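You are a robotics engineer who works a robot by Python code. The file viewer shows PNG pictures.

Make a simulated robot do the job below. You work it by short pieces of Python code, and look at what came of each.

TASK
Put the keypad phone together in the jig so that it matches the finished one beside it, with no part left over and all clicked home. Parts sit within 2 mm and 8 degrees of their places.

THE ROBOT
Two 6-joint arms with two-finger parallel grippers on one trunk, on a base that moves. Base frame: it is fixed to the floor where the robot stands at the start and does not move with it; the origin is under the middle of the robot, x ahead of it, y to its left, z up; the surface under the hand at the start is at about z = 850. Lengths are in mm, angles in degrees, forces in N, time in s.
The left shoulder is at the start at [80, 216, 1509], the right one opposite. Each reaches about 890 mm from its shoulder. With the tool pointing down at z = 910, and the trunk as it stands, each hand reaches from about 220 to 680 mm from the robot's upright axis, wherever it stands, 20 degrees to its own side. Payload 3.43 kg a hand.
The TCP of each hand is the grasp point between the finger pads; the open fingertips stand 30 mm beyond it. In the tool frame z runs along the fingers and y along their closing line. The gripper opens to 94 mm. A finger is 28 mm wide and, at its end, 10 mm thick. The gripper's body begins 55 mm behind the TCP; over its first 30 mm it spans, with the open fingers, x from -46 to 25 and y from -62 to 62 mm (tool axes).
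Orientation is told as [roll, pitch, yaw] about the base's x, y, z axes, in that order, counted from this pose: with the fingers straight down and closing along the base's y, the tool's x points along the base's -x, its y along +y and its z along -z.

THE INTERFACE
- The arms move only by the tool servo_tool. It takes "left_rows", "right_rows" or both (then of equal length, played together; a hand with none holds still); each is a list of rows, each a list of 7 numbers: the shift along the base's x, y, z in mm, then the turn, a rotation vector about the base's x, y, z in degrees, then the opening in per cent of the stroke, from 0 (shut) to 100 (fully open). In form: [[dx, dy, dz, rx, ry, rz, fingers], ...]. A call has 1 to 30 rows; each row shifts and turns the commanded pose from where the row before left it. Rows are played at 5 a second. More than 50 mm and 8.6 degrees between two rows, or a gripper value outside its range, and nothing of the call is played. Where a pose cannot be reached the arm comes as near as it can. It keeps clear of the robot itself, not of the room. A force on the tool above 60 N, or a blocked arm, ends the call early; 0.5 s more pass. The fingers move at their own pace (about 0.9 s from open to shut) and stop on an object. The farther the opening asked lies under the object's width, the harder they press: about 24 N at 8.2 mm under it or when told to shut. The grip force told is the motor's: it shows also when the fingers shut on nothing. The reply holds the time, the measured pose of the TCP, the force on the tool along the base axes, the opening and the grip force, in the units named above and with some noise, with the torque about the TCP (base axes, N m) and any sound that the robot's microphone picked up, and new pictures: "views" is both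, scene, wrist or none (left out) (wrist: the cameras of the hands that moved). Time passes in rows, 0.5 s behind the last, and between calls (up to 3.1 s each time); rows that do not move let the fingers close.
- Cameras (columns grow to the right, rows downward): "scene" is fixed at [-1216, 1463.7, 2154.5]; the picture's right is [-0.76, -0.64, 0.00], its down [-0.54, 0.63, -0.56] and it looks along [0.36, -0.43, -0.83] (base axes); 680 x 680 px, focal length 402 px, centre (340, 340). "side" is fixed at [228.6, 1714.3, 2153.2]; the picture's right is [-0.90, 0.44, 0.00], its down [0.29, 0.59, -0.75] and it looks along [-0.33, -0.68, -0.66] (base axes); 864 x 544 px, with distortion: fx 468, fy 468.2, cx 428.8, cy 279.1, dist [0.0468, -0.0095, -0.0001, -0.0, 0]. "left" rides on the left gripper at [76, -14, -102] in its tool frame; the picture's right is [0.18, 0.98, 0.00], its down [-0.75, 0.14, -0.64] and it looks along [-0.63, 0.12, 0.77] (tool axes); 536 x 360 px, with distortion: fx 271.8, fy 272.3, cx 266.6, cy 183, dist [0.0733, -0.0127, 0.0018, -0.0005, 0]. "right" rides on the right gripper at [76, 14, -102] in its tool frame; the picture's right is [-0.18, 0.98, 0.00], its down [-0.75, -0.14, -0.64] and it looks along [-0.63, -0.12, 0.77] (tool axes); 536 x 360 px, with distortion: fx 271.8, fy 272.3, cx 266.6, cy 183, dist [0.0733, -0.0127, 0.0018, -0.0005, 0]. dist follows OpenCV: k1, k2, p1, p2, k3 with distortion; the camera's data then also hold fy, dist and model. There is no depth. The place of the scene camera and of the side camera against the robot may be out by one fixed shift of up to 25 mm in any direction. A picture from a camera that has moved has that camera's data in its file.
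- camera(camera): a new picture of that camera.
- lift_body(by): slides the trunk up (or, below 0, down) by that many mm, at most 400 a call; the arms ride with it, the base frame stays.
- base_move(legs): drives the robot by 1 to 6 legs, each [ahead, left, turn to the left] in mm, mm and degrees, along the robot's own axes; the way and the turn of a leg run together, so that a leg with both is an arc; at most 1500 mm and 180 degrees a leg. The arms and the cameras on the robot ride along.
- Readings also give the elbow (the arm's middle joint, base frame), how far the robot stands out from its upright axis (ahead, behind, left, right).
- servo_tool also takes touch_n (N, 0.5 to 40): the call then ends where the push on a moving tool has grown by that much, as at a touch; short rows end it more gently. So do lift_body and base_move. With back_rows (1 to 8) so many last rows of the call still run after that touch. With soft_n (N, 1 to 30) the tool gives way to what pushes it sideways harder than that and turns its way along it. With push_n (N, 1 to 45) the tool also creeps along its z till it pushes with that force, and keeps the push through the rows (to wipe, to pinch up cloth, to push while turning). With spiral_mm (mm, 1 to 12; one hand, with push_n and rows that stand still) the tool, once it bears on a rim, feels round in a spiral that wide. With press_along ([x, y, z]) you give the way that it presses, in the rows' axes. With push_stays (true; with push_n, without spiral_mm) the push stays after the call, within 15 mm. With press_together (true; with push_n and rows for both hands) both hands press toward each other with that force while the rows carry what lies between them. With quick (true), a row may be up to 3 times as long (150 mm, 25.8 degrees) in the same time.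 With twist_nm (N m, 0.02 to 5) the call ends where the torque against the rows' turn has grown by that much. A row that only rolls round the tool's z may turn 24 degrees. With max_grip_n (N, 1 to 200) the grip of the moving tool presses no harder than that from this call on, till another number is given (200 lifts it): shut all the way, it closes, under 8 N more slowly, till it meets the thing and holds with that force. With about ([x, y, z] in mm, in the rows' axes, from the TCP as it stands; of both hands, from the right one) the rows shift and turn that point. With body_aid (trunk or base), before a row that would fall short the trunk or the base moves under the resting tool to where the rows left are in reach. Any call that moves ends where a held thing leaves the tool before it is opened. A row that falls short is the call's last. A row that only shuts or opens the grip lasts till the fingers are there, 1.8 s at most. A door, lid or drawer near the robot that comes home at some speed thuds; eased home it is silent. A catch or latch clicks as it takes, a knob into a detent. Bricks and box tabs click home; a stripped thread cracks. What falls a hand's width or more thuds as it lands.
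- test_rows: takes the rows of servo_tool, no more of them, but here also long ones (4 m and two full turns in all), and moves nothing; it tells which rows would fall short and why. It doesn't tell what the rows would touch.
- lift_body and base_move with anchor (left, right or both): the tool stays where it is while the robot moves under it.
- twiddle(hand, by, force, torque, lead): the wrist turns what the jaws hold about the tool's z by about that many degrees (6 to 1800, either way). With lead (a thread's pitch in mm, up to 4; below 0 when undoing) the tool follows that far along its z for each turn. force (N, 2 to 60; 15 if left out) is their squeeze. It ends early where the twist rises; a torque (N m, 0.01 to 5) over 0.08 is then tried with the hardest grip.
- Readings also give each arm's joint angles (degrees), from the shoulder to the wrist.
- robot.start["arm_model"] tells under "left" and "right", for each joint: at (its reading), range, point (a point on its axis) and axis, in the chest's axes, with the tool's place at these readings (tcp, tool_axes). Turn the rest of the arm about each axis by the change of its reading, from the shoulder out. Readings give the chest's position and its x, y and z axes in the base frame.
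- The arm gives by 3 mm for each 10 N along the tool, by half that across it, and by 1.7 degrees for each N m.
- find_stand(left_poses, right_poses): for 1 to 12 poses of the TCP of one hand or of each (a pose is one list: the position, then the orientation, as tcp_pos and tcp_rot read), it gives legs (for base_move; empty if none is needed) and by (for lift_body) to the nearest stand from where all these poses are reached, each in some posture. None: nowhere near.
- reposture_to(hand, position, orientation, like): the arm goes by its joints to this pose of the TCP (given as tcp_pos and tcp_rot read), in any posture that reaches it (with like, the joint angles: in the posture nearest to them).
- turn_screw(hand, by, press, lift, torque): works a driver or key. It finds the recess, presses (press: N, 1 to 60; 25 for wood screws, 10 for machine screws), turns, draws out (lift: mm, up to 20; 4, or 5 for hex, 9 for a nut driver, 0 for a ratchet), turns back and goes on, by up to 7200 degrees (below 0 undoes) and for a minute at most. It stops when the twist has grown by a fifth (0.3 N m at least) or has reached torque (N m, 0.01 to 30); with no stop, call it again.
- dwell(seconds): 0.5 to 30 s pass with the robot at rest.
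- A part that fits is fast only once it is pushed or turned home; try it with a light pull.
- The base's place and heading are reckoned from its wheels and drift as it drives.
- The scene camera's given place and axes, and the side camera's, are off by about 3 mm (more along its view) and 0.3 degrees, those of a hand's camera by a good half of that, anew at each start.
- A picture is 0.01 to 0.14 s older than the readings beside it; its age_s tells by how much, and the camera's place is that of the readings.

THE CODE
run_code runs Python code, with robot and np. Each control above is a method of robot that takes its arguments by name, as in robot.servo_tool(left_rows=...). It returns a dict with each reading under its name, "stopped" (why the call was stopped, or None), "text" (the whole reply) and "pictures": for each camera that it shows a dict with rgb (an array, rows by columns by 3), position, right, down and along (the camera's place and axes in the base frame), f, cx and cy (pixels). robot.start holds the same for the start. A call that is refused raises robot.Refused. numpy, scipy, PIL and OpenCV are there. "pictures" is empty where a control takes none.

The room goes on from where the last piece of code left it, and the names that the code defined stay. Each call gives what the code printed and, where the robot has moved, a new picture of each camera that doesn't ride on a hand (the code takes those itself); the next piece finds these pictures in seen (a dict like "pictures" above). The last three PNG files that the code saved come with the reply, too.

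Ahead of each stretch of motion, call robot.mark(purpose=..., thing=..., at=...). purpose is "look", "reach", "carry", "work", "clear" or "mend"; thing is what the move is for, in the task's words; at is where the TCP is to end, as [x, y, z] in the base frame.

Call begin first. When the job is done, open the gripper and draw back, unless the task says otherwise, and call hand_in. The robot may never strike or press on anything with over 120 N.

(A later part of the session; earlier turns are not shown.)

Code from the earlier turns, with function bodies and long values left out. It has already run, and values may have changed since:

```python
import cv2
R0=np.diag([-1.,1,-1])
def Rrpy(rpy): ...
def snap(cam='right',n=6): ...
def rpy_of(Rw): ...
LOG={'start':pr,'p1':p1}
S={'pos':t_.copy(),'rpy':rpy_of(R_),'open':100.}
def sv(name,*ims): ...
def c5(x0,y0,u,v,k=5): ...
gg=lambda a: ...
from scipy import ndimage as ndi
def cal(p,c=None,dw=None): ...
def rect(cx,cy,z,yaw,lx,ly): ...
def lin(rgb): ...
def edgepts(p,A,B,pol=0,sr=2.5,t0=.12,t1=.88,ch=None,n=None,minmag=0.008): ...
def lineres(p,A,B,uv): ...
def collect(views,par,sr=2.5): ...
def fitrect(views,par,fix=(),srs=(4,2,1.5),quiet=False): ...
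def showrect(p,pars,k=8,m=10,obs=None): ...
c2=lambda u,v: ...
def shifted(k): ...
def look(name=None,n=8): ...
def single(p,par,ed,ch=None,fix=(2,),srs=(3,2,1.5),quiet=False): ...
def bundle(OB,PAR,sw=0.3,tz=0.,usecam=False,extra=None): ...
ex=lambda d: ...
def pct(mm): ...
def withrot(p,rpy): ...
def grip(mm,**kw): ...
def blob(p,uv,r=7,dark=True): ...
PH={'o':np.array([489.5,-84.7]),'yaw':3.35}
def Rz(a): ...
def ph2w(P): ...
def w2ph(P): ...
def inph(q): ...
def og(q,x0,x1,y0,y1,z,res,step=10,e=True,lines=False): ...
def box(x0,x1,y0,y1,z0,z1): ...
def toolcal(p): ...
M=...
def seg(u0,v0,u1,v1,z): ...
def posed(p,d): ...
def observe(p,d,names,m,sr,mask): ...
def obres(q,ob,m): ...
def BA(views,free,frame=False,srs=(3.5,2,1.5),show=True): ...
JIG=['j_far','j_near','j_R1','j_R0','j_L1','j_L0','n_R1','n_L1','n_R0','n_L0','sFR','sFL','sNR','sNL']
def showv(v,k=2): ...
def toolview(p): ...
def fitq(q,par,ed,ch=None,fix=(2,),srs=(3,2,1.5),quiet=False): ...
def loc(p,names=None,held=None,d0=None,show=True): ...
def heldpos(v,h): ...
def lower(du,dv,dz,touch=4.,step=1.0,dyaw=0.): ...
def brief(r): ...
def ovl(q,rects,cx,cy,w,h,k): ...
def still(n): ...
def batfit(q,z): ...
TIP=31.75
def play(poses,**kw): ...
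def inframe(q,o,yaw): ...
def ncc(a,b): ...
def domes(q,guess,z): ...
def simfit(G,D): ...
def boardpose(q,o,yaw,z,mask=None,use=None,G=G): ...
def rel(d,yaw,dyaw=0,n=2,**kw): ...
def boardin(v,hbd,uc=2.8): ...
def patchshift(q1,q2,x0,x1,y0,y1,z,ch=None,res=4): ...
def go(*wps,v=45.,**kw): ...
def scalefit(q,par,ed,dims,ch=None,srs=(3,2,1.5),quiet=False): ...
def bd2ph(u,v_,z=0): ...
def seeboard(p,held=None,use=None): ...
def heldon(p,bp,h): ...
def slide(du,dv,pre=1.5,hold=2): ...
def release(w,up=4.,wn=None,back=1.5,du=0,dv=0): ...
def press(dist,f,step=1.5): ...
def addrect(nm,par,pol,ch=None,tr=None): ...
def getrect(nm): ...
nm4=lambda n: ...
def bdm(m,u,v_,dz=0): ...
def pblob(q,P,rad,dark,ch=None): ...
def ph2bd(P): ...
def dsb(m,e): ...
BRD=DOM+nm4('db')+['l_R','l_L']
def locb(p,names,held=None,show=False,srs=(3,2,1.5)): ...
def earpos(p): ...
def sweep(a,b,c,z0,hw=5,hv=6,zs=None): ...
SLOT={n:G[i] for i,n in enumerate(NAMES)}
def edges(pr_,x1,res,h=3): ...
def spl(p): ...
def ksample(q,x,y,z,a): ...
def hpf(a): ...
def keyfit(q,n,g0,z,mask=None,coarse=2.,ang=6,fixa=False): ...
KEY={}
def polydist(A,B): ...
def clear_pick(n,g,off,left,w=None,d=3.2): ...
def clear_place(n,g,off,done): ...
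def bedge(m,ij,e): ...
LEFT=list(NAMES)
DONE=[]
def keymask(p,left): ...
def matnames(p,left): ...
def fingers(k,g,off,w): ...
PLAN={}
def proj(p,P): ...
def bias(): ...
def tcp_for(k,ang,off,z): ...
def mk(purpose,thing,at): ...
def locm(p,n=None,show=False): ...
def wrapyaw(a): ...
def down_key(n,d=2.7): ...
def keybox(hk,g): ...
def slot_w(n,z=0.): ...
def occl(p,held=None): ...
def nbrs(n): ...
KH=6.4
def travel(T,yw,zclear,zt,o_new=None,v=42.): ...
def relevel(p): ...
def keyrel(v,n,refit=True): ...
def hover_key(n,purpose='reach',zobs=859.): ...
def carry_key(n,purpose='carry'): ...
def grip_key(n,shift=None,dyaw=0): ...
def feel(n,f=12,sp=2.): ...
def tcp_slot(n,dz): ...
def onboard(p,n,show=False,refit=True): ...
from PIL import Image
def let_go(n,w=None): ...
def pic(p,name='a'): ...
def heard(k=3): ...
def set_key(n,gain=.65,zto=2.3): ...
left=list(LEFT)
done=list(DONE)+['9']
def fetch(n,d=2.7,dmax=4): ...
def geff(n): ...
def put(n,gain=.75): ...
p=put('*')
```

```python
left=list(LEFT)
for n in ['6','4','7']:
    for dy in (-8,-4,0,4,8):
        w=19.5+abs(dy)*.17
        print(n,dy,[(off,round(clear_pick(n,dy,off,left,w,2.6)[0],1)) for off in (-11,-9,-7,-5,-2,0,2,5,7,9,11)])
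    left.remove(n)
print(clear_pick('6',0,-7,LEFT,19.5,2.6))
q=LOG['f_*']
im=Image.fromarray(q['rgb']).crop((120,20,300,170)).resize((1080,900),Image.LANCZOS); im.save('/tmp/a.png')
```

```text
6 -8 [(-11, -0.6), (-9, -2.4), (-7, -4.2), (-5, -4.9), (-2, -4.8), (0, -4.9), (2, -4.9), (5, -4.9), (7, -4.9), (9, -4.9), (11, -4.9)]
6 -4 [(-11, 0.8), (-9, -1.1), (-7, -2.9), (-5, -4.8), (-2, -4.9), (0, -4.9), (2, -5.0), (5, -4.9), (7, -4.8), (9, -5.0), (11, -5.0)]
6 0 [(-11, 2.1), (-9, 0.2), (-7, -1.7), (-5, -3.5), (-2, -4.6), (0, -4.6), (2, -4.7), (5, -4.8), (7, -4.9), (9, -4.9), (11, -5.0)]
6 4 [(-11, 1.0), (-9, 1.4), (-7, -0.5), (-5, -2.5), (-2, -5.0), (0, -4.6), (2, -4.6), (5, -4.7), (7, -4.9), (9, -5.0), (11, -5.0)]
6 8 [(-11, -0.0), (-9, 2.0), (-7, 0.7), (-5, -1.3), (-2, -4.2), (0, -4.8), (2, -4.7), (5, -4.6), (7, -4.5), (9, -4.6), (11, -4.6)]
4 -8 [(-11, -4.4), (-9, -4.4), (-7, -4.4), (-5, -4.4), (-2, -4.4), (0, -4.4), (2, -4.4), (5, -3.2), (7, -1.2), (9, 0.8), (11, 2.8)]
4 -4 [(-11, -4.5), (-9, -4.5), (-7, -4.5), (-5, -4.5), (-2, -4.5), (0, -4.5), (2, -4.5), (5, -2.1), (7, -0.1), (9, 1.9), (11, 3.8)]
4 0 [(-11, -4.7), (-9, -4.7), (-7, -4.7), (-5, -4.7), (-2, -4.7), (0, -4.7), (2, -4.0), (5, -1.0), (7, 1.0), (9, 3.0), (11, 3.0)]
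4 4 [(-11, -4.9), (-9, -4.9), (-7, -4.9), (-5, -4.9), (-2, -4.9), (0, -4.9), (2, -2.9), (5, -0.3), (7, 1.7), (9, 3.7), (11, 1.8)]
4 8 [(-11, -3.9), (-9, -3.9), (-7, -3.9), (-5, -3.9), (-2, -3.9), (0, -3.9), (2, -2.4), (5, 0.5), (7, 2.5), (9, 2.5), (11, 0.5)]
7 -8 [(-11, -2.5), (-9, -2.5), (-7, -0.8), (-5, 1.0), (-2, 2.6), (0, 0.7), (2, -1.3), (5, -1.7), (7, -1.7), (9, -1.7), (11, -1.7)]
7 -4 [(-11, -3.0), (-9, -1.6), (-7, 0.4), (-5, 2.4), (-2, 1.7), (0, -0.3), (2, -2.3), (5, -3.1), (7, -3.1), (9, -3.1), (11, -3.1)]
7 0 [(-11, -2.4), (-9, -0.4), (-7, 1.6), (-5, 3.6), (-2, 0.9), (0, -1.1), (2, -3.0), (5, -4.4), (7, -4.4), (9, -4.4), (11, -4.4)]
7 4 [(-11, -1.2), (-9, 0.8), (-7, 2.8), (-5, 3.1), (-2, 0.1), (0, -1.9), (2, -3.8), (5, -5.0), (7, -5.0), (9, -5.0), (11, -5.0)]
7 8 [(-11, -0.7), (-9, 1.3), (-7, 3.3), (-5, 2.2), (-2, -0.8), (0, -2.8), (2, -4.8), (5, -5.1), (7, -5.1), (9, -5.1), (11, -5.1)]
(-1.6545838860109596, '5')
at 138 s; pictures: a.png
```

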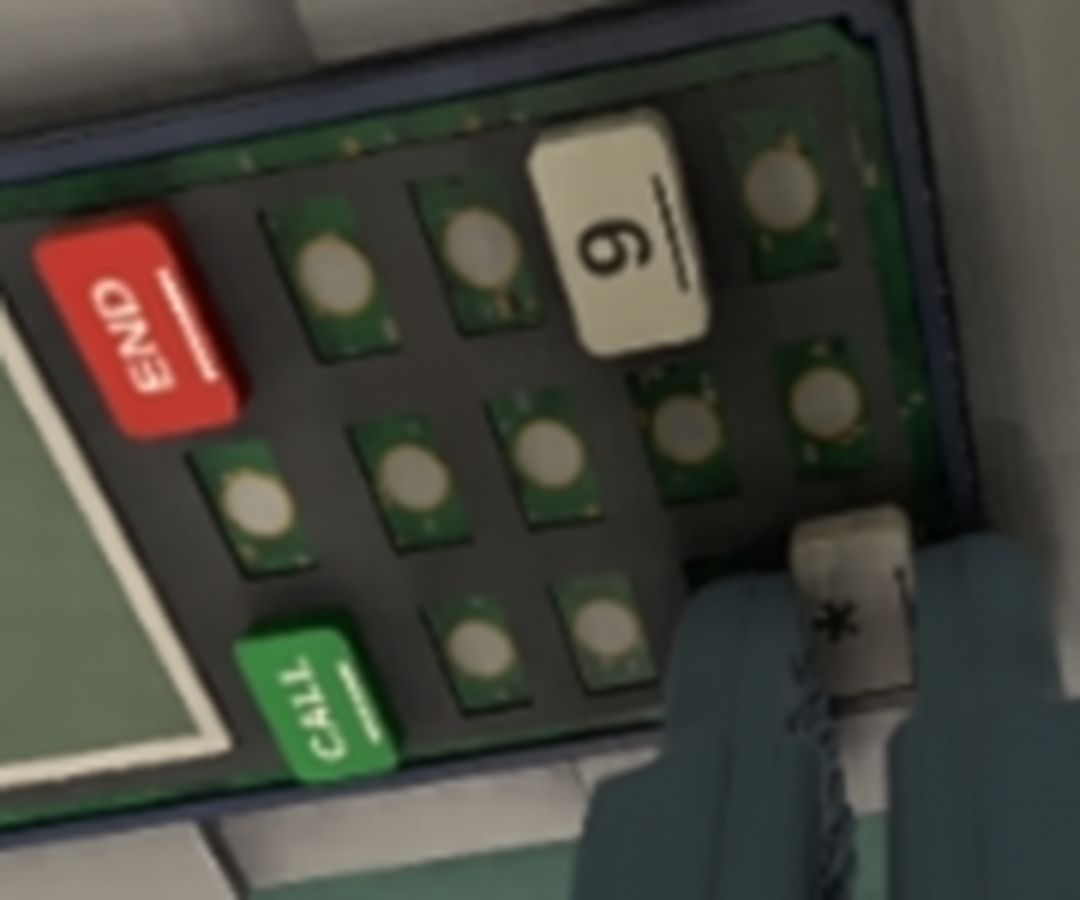

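```python
let_go('*',14.5)
PLAN['6']['off']=-10.4
p=fetch('6',2.4); pic(p)
```

```text
t 139.0 | pos [436.9, -60.6, 900.2] F [-0.3, -0.9, -0.5] T [0.01, -0.01, 0.01] w 14.2 gf 0.1 q6 -104.4 trunk 80.0
t 142.5 | pos [430.7, 38.5, 893.9] F [0.2, 0.3, 0.4] T [0.02, -0.01, 0.01] w 19.1 gf 0.1 q6 -102.7 trunk 80.0
cam-read [0.43 0.69 1.72] read-cmd [-0.38 -0.86 -0.85] rpy cam [  0.31   0.46 164.55] read [  0.3   0.5 164.5]
 mat fix: n 21 d [ 1.04  0.51 -0.11  0.12  0.1  -0.03] true-cmd [ 0.66 -0.35 -0.96]
 key 6 [ 0.26 -0.    0.    0.77] match 0.94
 key in hand frame [ -9.91  -0.17 -36.29  -0.37] wanted off -10.4
 relevel [0.3  0.48 0.38]
[]
t 143.5 | pos [431.3, 39.4, 887.0] F [1.0, 0.0, -0.2] T [0.0, -0.01, -0.01] w 19.1 gf 0.2 q6 -101.3 trunk 80.0
cam-read [-0.85 -2.15  1.02] read-cmd [ 0.33 -0.16 -0.38] rpy cam [-9.0000e-02  0.0000e+00  1.6401e+02] read [  0.    0.2 164. ]
 mat fix: n 21 d [-0.02 -0.59 -0.55  0.01  0.14 -0.01] true-cmd [ 0.32 -0.76 -0.93]
 key 6 [-0.01  0.03  0.    1.08] match 0.95
 key in hand frame [-10.28  -0.6  -28.95   0.15] depth 2.8
t 144.6 | pos [430.1, 39.1, 887.5] F [-0.7, -0.1, 0.0] T [0.01, -0.02, 0.0] w 14.1 gf 18.2 q6 -101.4 trunk 80.0
cam-read [ 0.3  -1.28  0.8 ] read-cmd [-0.87 -0.46  0.12] rpy cam [-1.3000e-01  2.0000e-02  1.6401e+02] read [  0.    0.2 164. ]
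 width 14.1 held [-10.48  -0.04 -29.5    0.8 ] match 0.95 depth 2.25
t 150.5 | pos [473.1, -101.4, 911.8] F [0.1, 0.2, 0.9] T [-0.01, 0.0, 0.01] w 14.1 gf 18.2 q6 -106.1 trunk 80.0
cam-read [ 0.43  1.2  -0.12] read-cmd [-0.45 -0.42  0.53] rpy cam [-0.04 -0.05  3.05] read [0. 0. 3.]
 board [-2.53  0.38 -0.21] n 17 | slip [ 0.03 -0.01 -0.42] 0.93 | KEY OFF SEAT [-0.44  0.58  9.8 ] yaw -0.21 | true-cmd [-0.42 -0.03  0.04]
 relevel [-0.02 -0.03 -0.31]
at 151 s; pictures: scene, side, a.png
```

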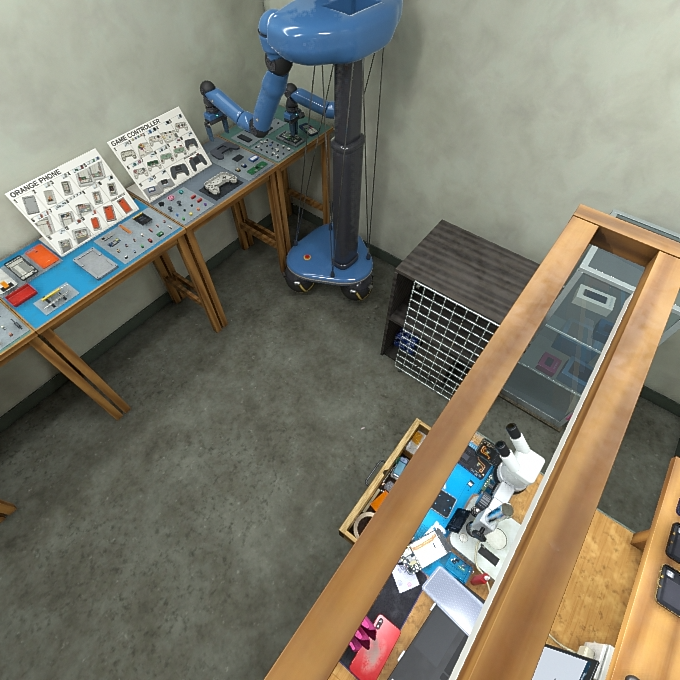

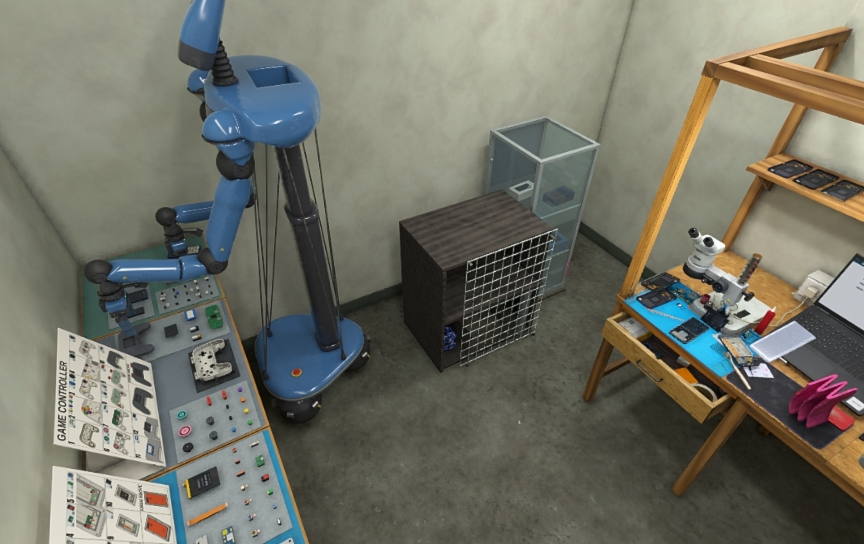

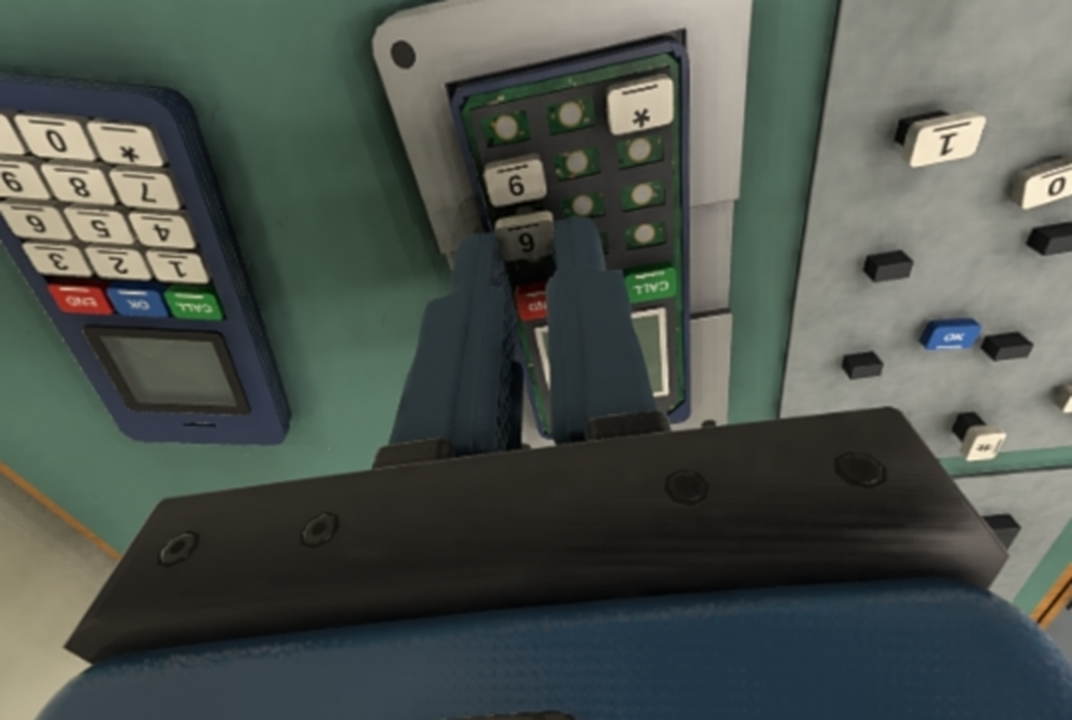

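```python
im=Image.fromarray(p['rgb']).rotate(180)
W,H=im.size
a=im.crop((W-350,H-140,W-230,H-30)).resize((720,660),Image.BICUBIC); b=im.crop((W-120,H-165,W,H-55)).resize((720,660),Image.BICUBIC)
o=Image.new('RGB',(1440,660)); o.paste(a,(0,0)); o.paste(b,(720,0)); o.save('/tmp/a.png')
```

```text
at 151 s; pictures: a.png
```

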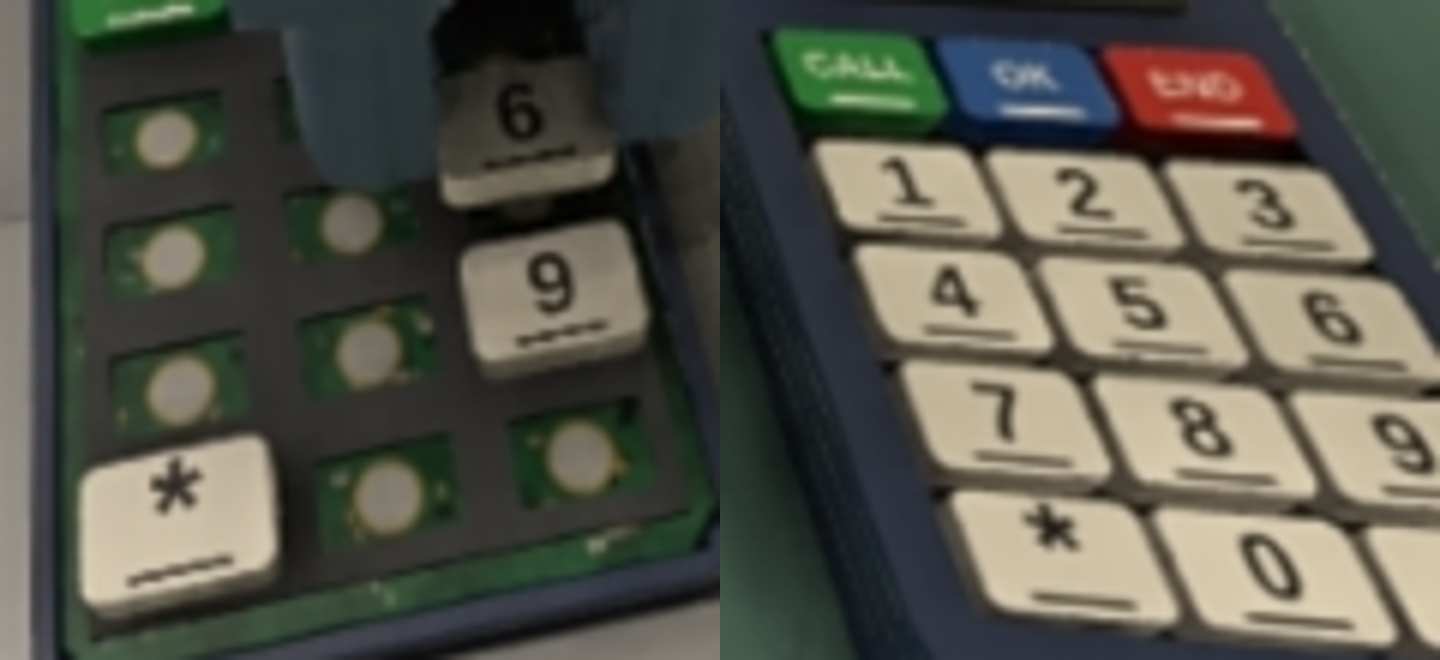

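```python
p=set_key('6',.7,zto=3.0)
if np.abs(S['e'][:2]).max()<1.1 and not S['r']['stopped']:
    p=feel('6'); print('SNAP',S['snap'])
pic(p)
```

```text
t 151.7 | pos [473.9, -100.6, 905.0] F [1.1, -0.2, -0.4] T [-0.01, -0.02, 0.0] w 14.1 gf 19.3 q6 -104.9 trunk 80.0
cam-read [-0.35 -1.48  0.17] read-cmd [0.02 0.76 0.53] rpy cam [ 0.05 -0.06  3.09] read [0.  0.1 3.1]
 board [-2.57  0.37 -0.21] n 18 | slip [ 0.02 -0.01 -0.5 ] 0.94 | KEY OFF SEAT [-0.49  0.09  2.79] yaw -0.11 | true-cmd [-0.78 -0.14 -0.18]
t 168.7 | pos [473.1, -102.5, 903.8] F [3.6, 1.9, 6.9] T [-0.03, -0.14, 0.07] w 14.1 gf 18.2 q6 -104.2 trunk 80.0
   >> the right tool went since the first touch: [-0.1, -0.4, -0.5]
cam-read [-0.34  0.26 -0.08] read-cmd [0. 0. 0.] rpy cam [-0.15 -0.59  2.32] read [-0.1 -0.4  2.2]
 board [-2.73 -0.41 -0.23] n 18 | slip [ 0.02 -0.01 -0.39] 0.94 | KEY OFF SEAT [0.02 0.59 1.53] yaw -0.99 | true-cmd [ 0.09  0.65 -0.68]
SNAP False
at 169 s; pictures: scene, side, a.png
```

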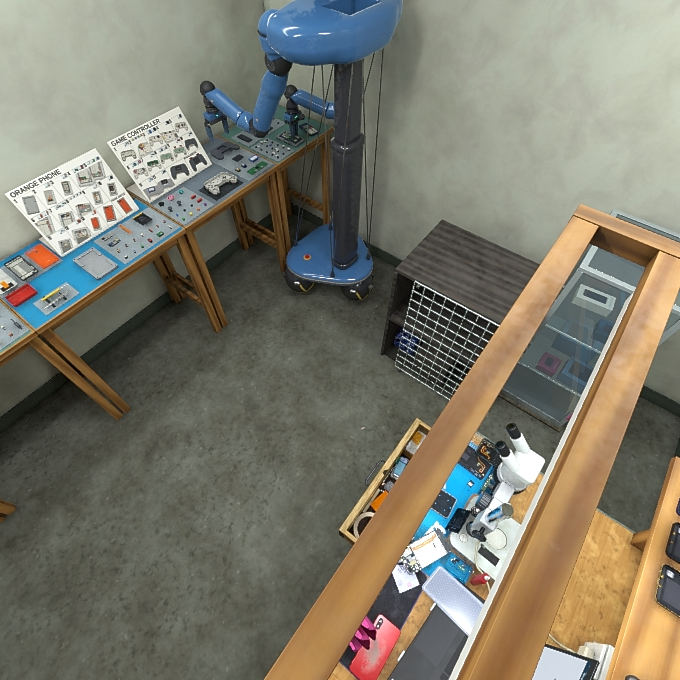

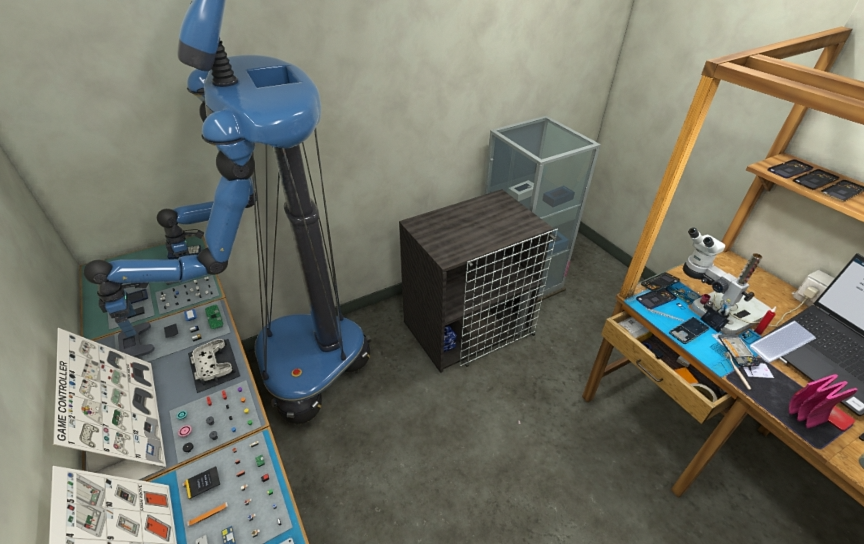

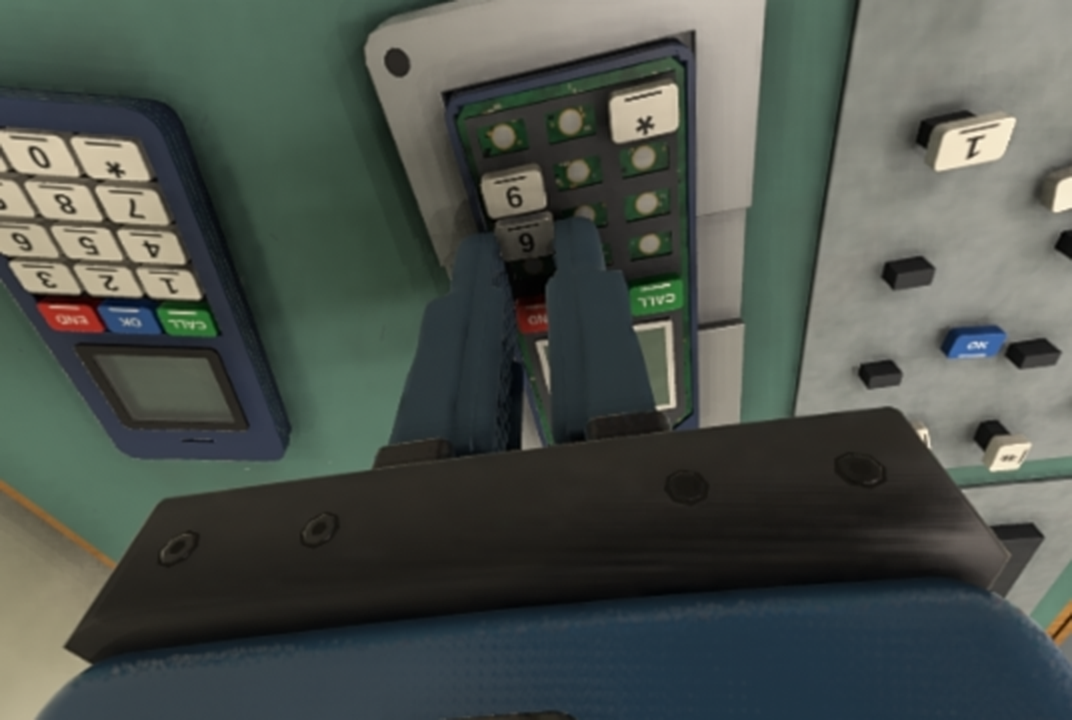

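```python
print(S['r']['text'][S['r']['text'].find('right_tcp_pos'):][:400])
mk('work','key 6',tcp_slot('6',0)[0])
r=play([(S['pos'],S['rpy'],pct(18.5))])
def seatcheck(p,n,zs=(0,1.45)):
    v=dict(p=p,names=JIG+BRD,held=keybox(S['hk'],PLAN[n]['g'])); BA([v],['bx','by','ba'],srs=(3,2,1.5),show=False); q=v['q']=posed(p,v['d']); S['v']=v
    c=w2ph(slot_w(n,KH)); out=[]
    for dz in zs:
        k2,s_=keyfit(inph(q),n,np.r_[c[:2],M['ba']],c[2]+dz,occl(p),coarse=1.5,ang=4)
        e=ph2bd(k2[:3])-np.r_[SLOT[n],KH]; out.append((e,k2[3]-M['ba'],s_)); print('  if dz',dz,'key off seat',np.round(e,2),'yaw',round(k2[3]-M['ba'],1),'match',s_)
    t=ph2bd(w2ph(q['T'])); print('  board',np.round([M['bx'],M['by'],M['ba']],2),'tool from slot',np.round(t[:2]-SLOT[n],2),'tip below key top',round(KH+TIP-t[2],2),'rpy',np.round(rpy_of(q['TR'])-[0,0,PH['yaw']+M['ba']],2))
    S['seat']=out; S['t']=t; return out
p=look('d_6'); seatcheck(p,'6'); pic(p)
```

```text
right_tcp_pos: [473.1, -102.5, 903.8]
right_tcp_rot: [-0.1, -0.4, 2.2]
right_force: [3.6, 1.9, 6.9]
right_mean force: [-0.95, 0.03, 7.9]
right_wrist_torque: [-0.03, -0.14, 0.07]
right_gripper_width: 14.1
right_finger_force: 18.2
right_joint angles: [-22.0, -7.5, 0.0, 112.1, -0.2, -104.2, 19.7]
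right_elbow: [180.1, -218.9, 1066.9]
right joints allow a turn about the tool's z of: [150.0, -190.0]
the
t 170.2 | pos [473.3, -102.1, 904.1] F [-0.6, -0.3, 1.0] T [0.03, 0.0, 0.08] w 17.9 gf 0.0 q6 -104.4 trunk 80.0
cam-read [-0.31  0.27 -0.12] read-cmd [ 0.11 -0.25  0.98] rpy cam [-0.19 -0.55  2.31] read [-0.2 -0.4  2.2]
  if dz 0 key off seat [ 0.02 -0.36 -0.  ] yaw 0.1 match 0.92
  if dz 1.45 key off seat [-0.69 -0.18  1.45] yaw 0.2 match 0.91
  board [-2.97 -0.43 -0.2 ] tool from slot [10.63  0.81] tip below key top 0.31 rpy [-0.13 -0.65 -1.05]
at 170 s; pictures: scene, side, a.png
```

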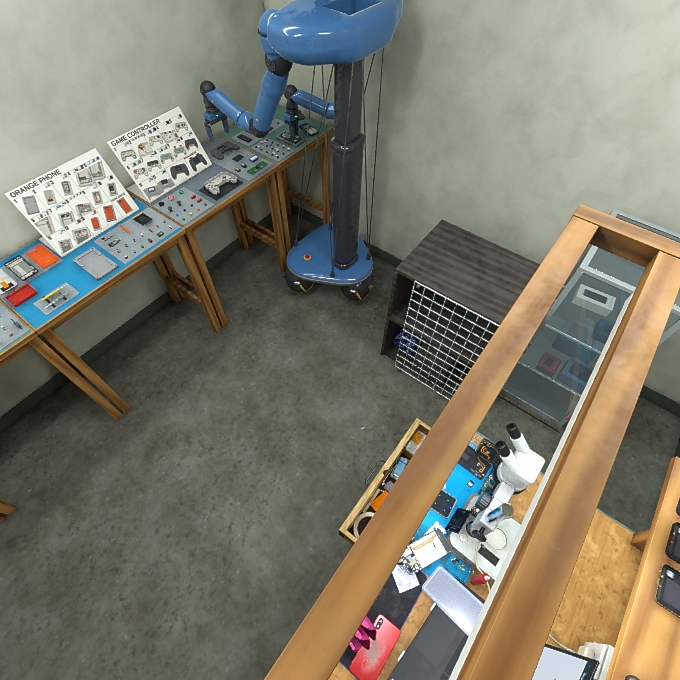

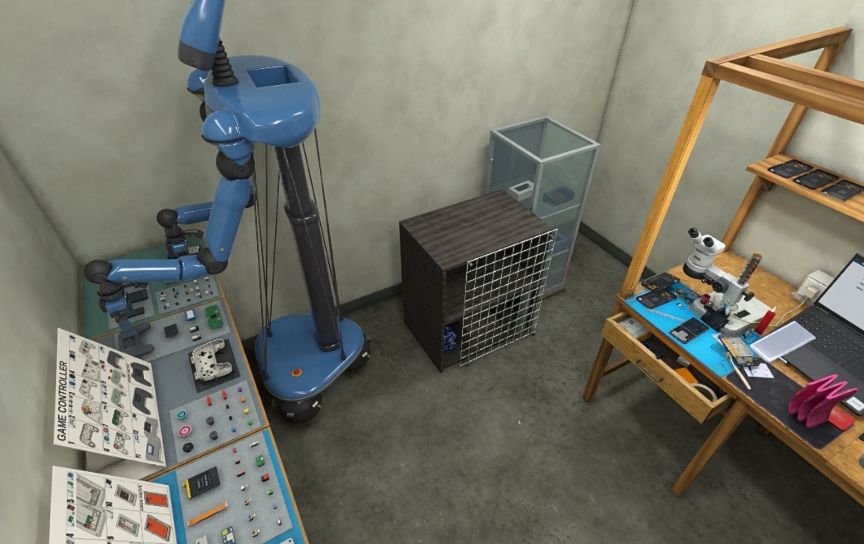

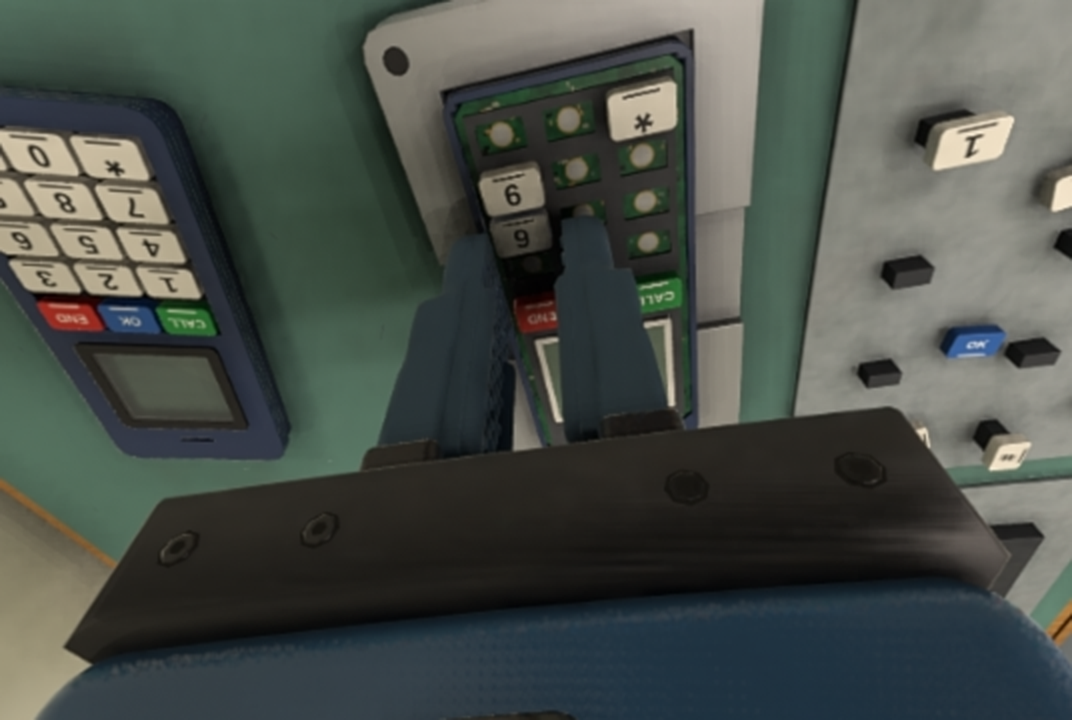

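```python
def sink(n,depth=2.9,du=0.,gain=.8):
    t=S['t']; q=S['v']['q']; g=PLAN[n]['g']
    rp_true=rpy_of(q['TR']); S['rpy']=rp_true.copy(); rp=np.array([0,0,wrapyaw(g+M['ba'])+PH['yaw']]); 
    if abs(rp[2]-rp_true[2])>180: S['rpy'][2]+=360*np.sign(rp[2]-rp_true[2])
    d=np.zeros(2); e=t[:2]-SLOT[n]
    if g%180==0: d=np.array([du,-e[1]*gain])
    else: d=np.array([-e[0]*gain,du])
    dz=depth-(KH+TIP-t[2]); c=S['pos']+Rz(PH['yaw'])@np.r_[d,0]
    return play([(c-[0,0,dz*f_],rp,S['open']) for f_ in (.1,.55,1.)],touch_n=3.)
r=sink('6',2.9,du=-3.)
p=look('k_6'); seatcheck(p,'6',(0,)); pic(p)
```

```text
t 171.4 | pos [467.6, -103.8, 899.8] F [0.7, -0.2, 1.1] T [0.02, 0.0, -0.02] w 18.0 gf 0.3 q6 -104.2 trunk 80.0
   >> stopped in row 3 (right hand): the force on the tool changed by as much as was asked; the commanded pose now lies on the row's line, as far along as the tool got
cam-read [-0.06 -1.03 -0.46] read-cmd [-2.63 -1.13  0.  ] rpy cam [-0.02  0.28  4.3 ] read [0.1 0.3 4.2]
  if dz 0 key off seat [-0.04 -0.39 -0.  ] yaw -0.1 match 0.94
  board [-2.96 -0.37 -0.16] tool from slot [ 5.02 -1.41] tip below key top 4.59 rpy [-0.04  0.04  0.96]
at 171 s; pictures: scene, side, a.png
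```

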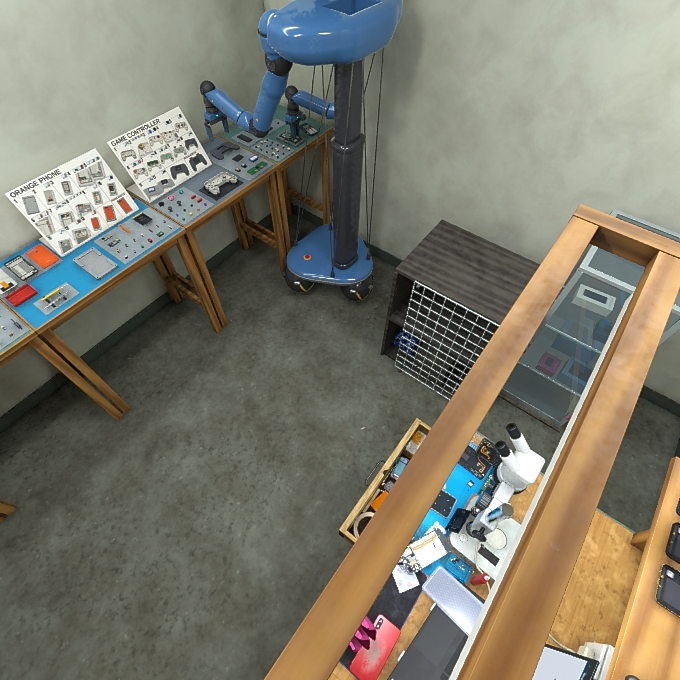

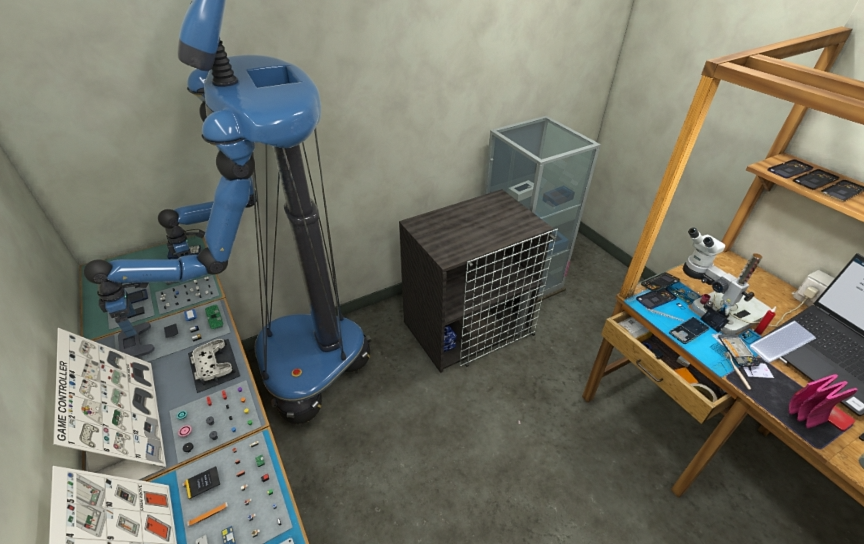

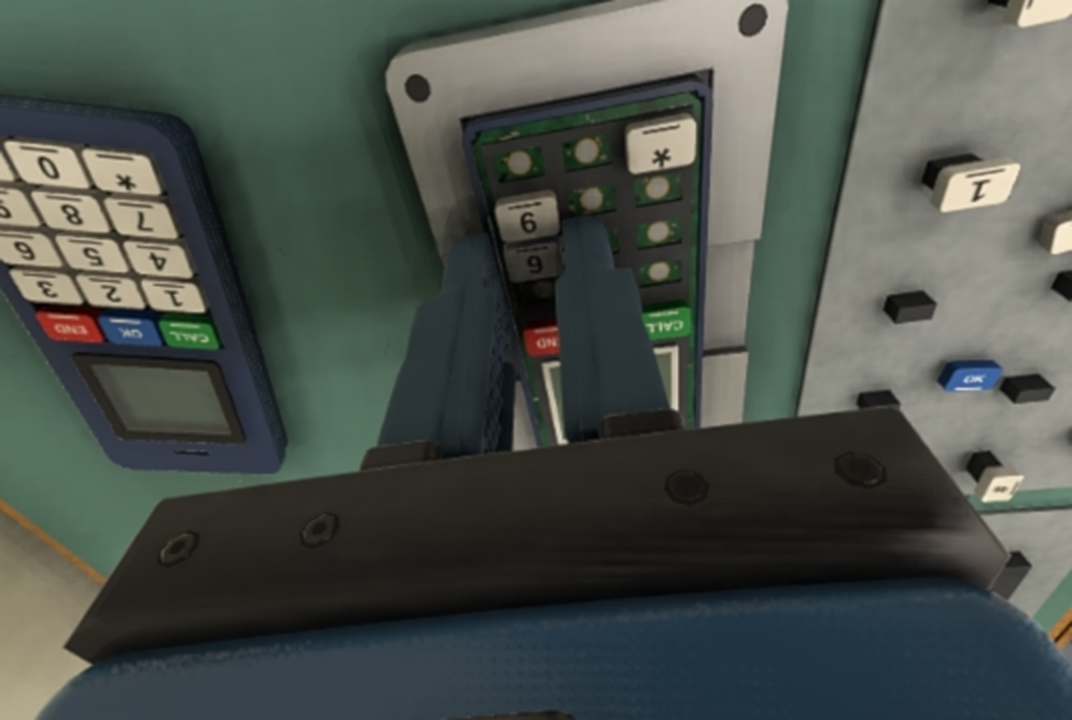

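```python
c=S['pos']+Rz(PH['yaw'])@np.array([1.8,1.0,1.8]); rp=S['rpy']+[0,0,-.8]
r=play([(c,rp,S['open']),(c,rp,pct(7.5))]); S['rpy']=np.array([0,0,PH['yaw']+M['ba']])
p=look('k2_6'); seatcheck(p,'6',(0,)); print(heard(2)); pic(p)
```

```text
t 172.5 | pos [470.3, -103.3, 901.6] F [-0.5, 1.1, 0.2] T [0.0, 0.0, 0.0] w 14.3 gf 18.5 q6 -104.9 trunk 80.0
cam-read [-0.89  1.63 -0.63] read-cmd [-1.67 -1.73  0.  ] rpy cam [-0.03  0.72  3.35] read [0.  0.8 3.3]
  if dz 0 key off seat [-0.34 -0.37 -0.  ] yaw -0.4 match 0.91
  board [-3.01 -0.4  -0.18] tool from slot [ 6.83 -0.41] tip below key top 3.45 rpy [0.03 0.6  0.08]
[]
at 173 s; pictures: scene, side, a.png
```

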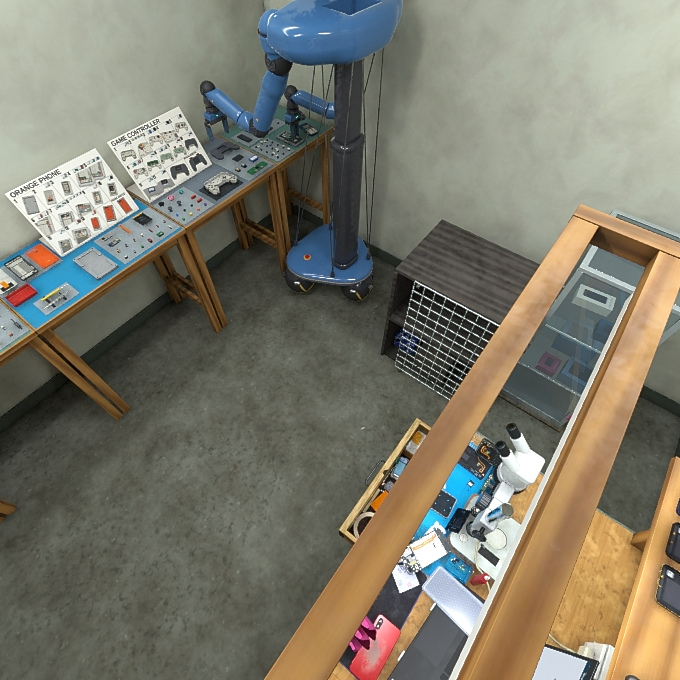

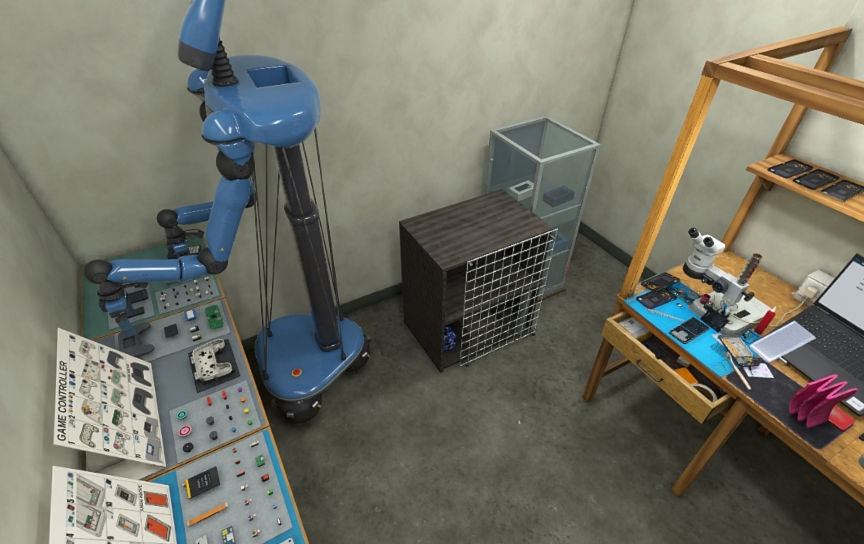

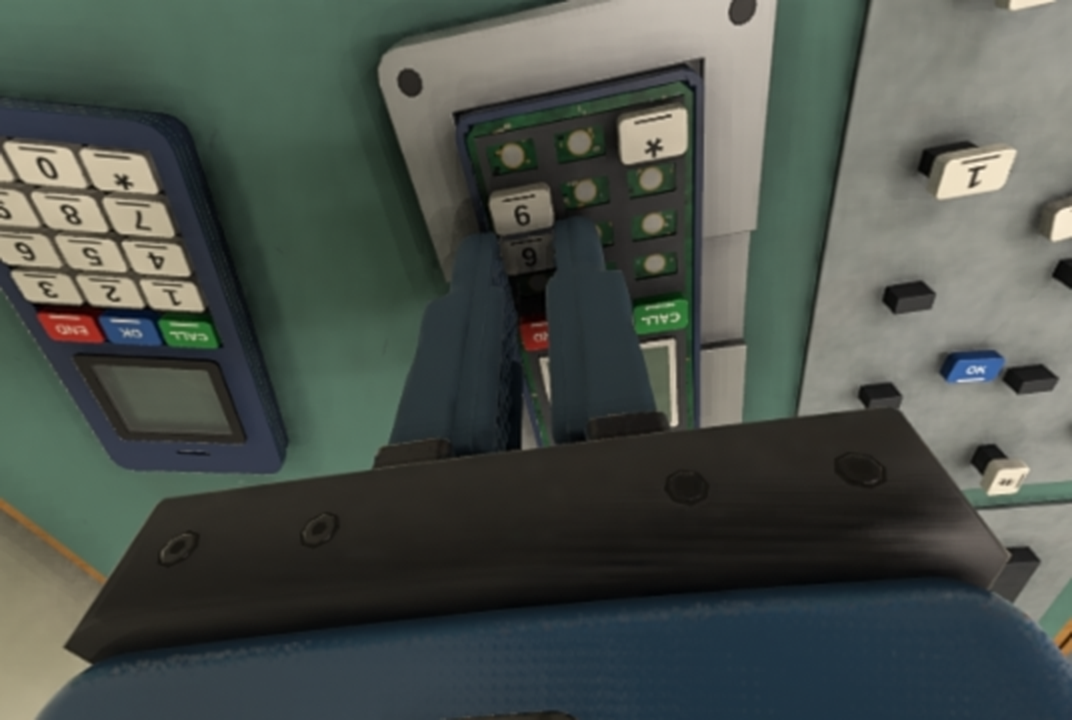

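```python
r=press(5,10,1.25); print(heard(1))
p=look('k3_6'); seatcheck(p,'6',(0,))
```

```text
t 173.5 | pos [470.5, -103.1, 901.2] F [-1.0, -0.6, 8.0] T [-0.02, 0.08, 0.0] w 14.3 gf 18.4 q6 -104.7 trunk 80.0
   >> heard: snap
['heard: snap']
cam-read [-1.01  1.61 -0.57] read-cmd [-1.47 -1.53  4.6 ] rpy cam [-0.04  0.67  3.34] read [0.  0.8 3.3]
  if dz 0 key off seat [-0.34 -0.15 -0.  ] yaw -0.7 match 0.92
  board [-3.04 -0.4  -0.19] tool from slot [ 7.   -0.22] tip below key top 3.83 rpy [0.01 0.54 0.09]
at 174 s; pictures: scene, side
```

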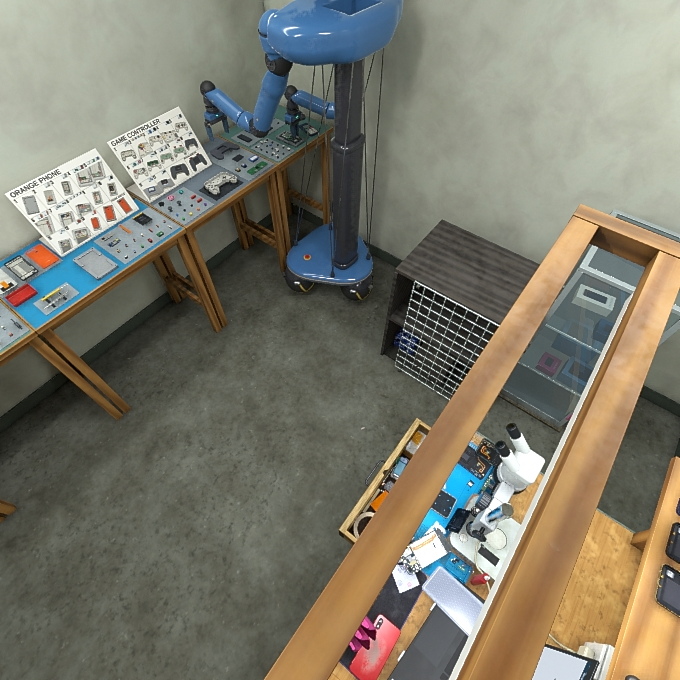

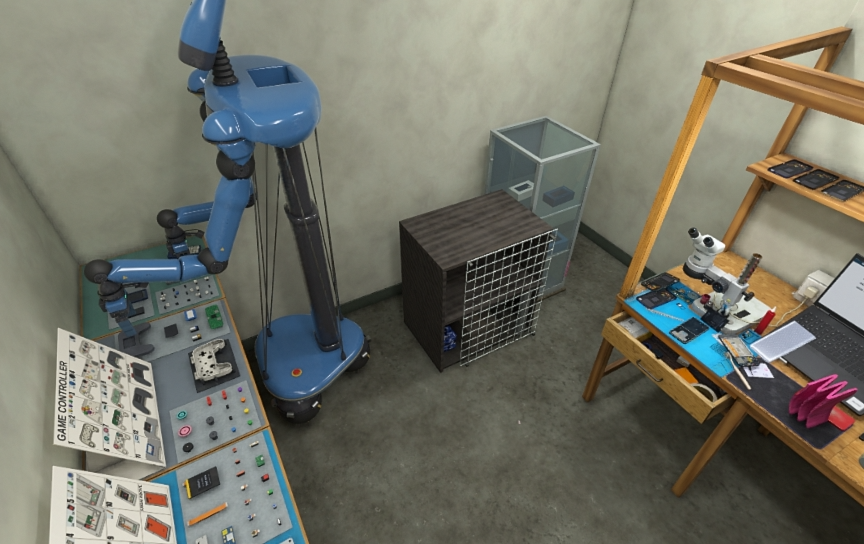

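```python
pl=snap('left',8)
print(pl.keys())
# camera in tool frame
ql=dict(pl); ql['position']=np.array([76,-14,-102.]); ql['right']=np.array([0.18,0.98,0]); ql['down']=np.array([-0.75,0.14,-0.64]); ql['along']=np.array([-0.63,0.12,0.77])
r=S['r']; TR=Rrpy(r['left_tcp_rot'])@R0
for k in ['right','down','along']: ql[k]=TR.T@pl[k]
ims=[]
for y in (47,-47):
    X,Z=np.meshgrid(np.arange(-25,25,.08),np.arange(-15,40,.08))
    uv=proj(ql,np.stack([X.ravel(),np.full(X.size,y),Z.ravel()],1)).astype(np.float32)
    im=cv2.remap(np.asarray(pl['rgb']).astype(np.uint8),uv[:,0].reshape(X.shape),uv[:,1].reshape(X.shape),cv2.INTER_CUBIC)
    im=np.clip(im*1.8,0,255).astype(np.uint8)
    for x in(-14,14): im[:,int((x+25)/.08)]=[255,0,0]
    im[int((30+15)/.08)]=[255,0,0]
    ims.append(im)
Image.fromarray(np.hstack(ims)).save('/tmp/a.png'); pic(pl,'b')
```

```text
dict_keys(['position', 'right', 'down', 'along', 'f', 'cx', 'cy', 'fy', 'dist', 'model', 'age_s', 'rgb', 'spread'])
at 174 s; pictures: a.png, b.png
```

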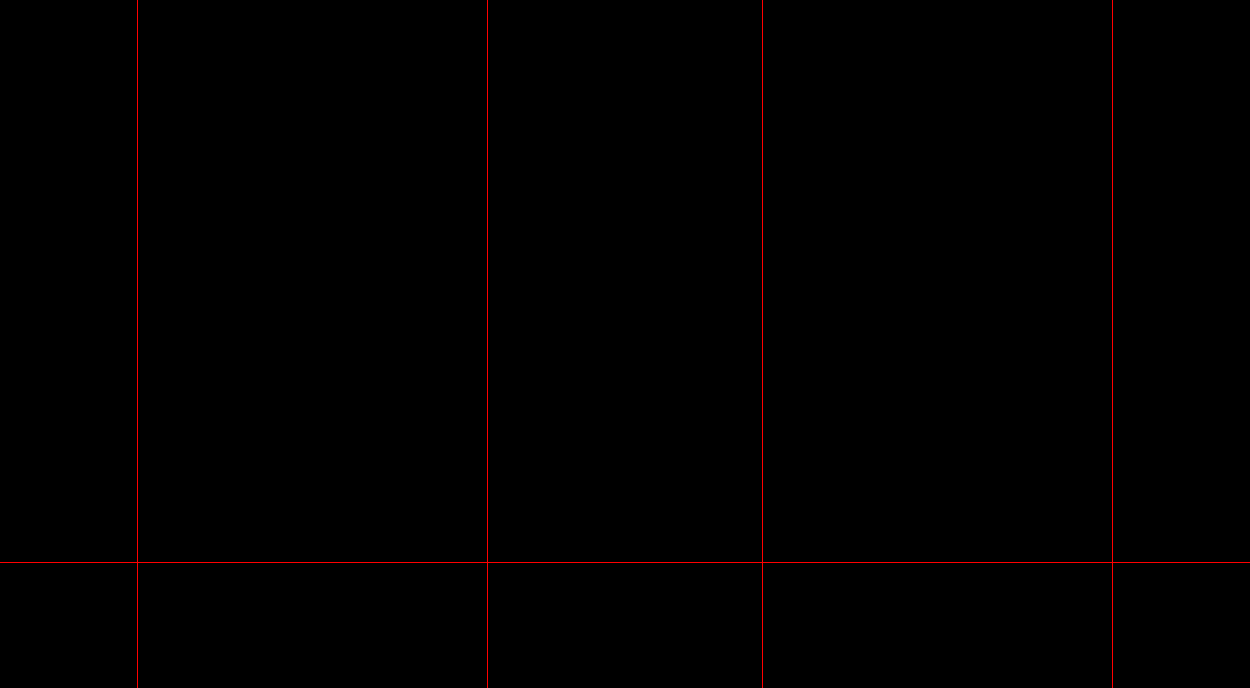

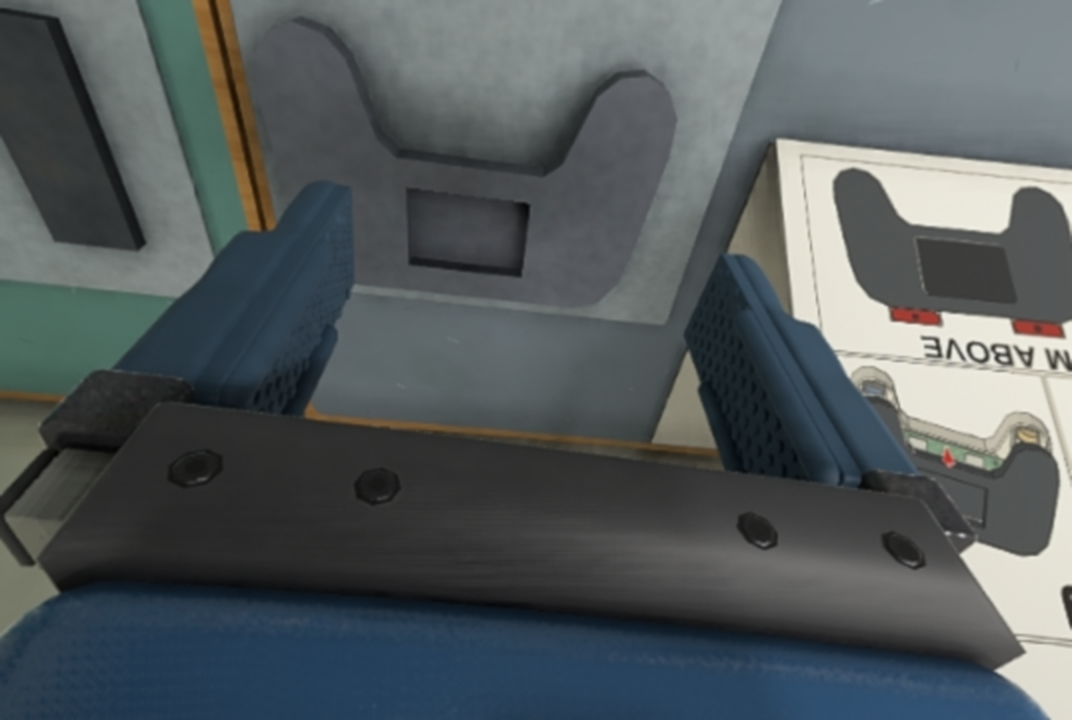

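```python
print(pl['rgb'].dtype, r['left_tcp_rot'], ql['right'],ql['down'],ql['along'])
ims=[]
for y in (47,-47):
    X,Z=np.meshgrid(np.arange(-25,25,.08),np.arange(-15,40,.08))
    uv=proj(ql,np.stack([X.ravel(),np.full(X.size,y),Z.ravel()],1))
    print(uv.min(0),uv.max(0))
    im=np.stack([ndi.map_coordinates(pl['rgb'][...,k].astype(float),uv[:,::-1].T,order=3).reshape(X.shape) for k in range(3)],-1)
    im=np.clip(im*1.8,0,255).astype(np.uint8)
    for x in(-14,14): im[:,int((x+25)/.08)]=[255,0,0]
    im[int((30+15)/.08)]=[255,0,0]
    ims.append(im)
Image.fromarray(np.hstack(ims)).save('/tmp/a.png')
```

```text
uint8 [0.1, -0.1, 0.0] [-0.18199902  0.98329975 -0.00099853] [0.7556183  0.14051694 0.6398379 ] [ 0.62926002  0.11565889 -0.76850247]
[-3000. -3000.] [-3000. -3000.]
[-3000. -3000.] [-3000. -3000.]
at 174 s; pictures: a.png
```

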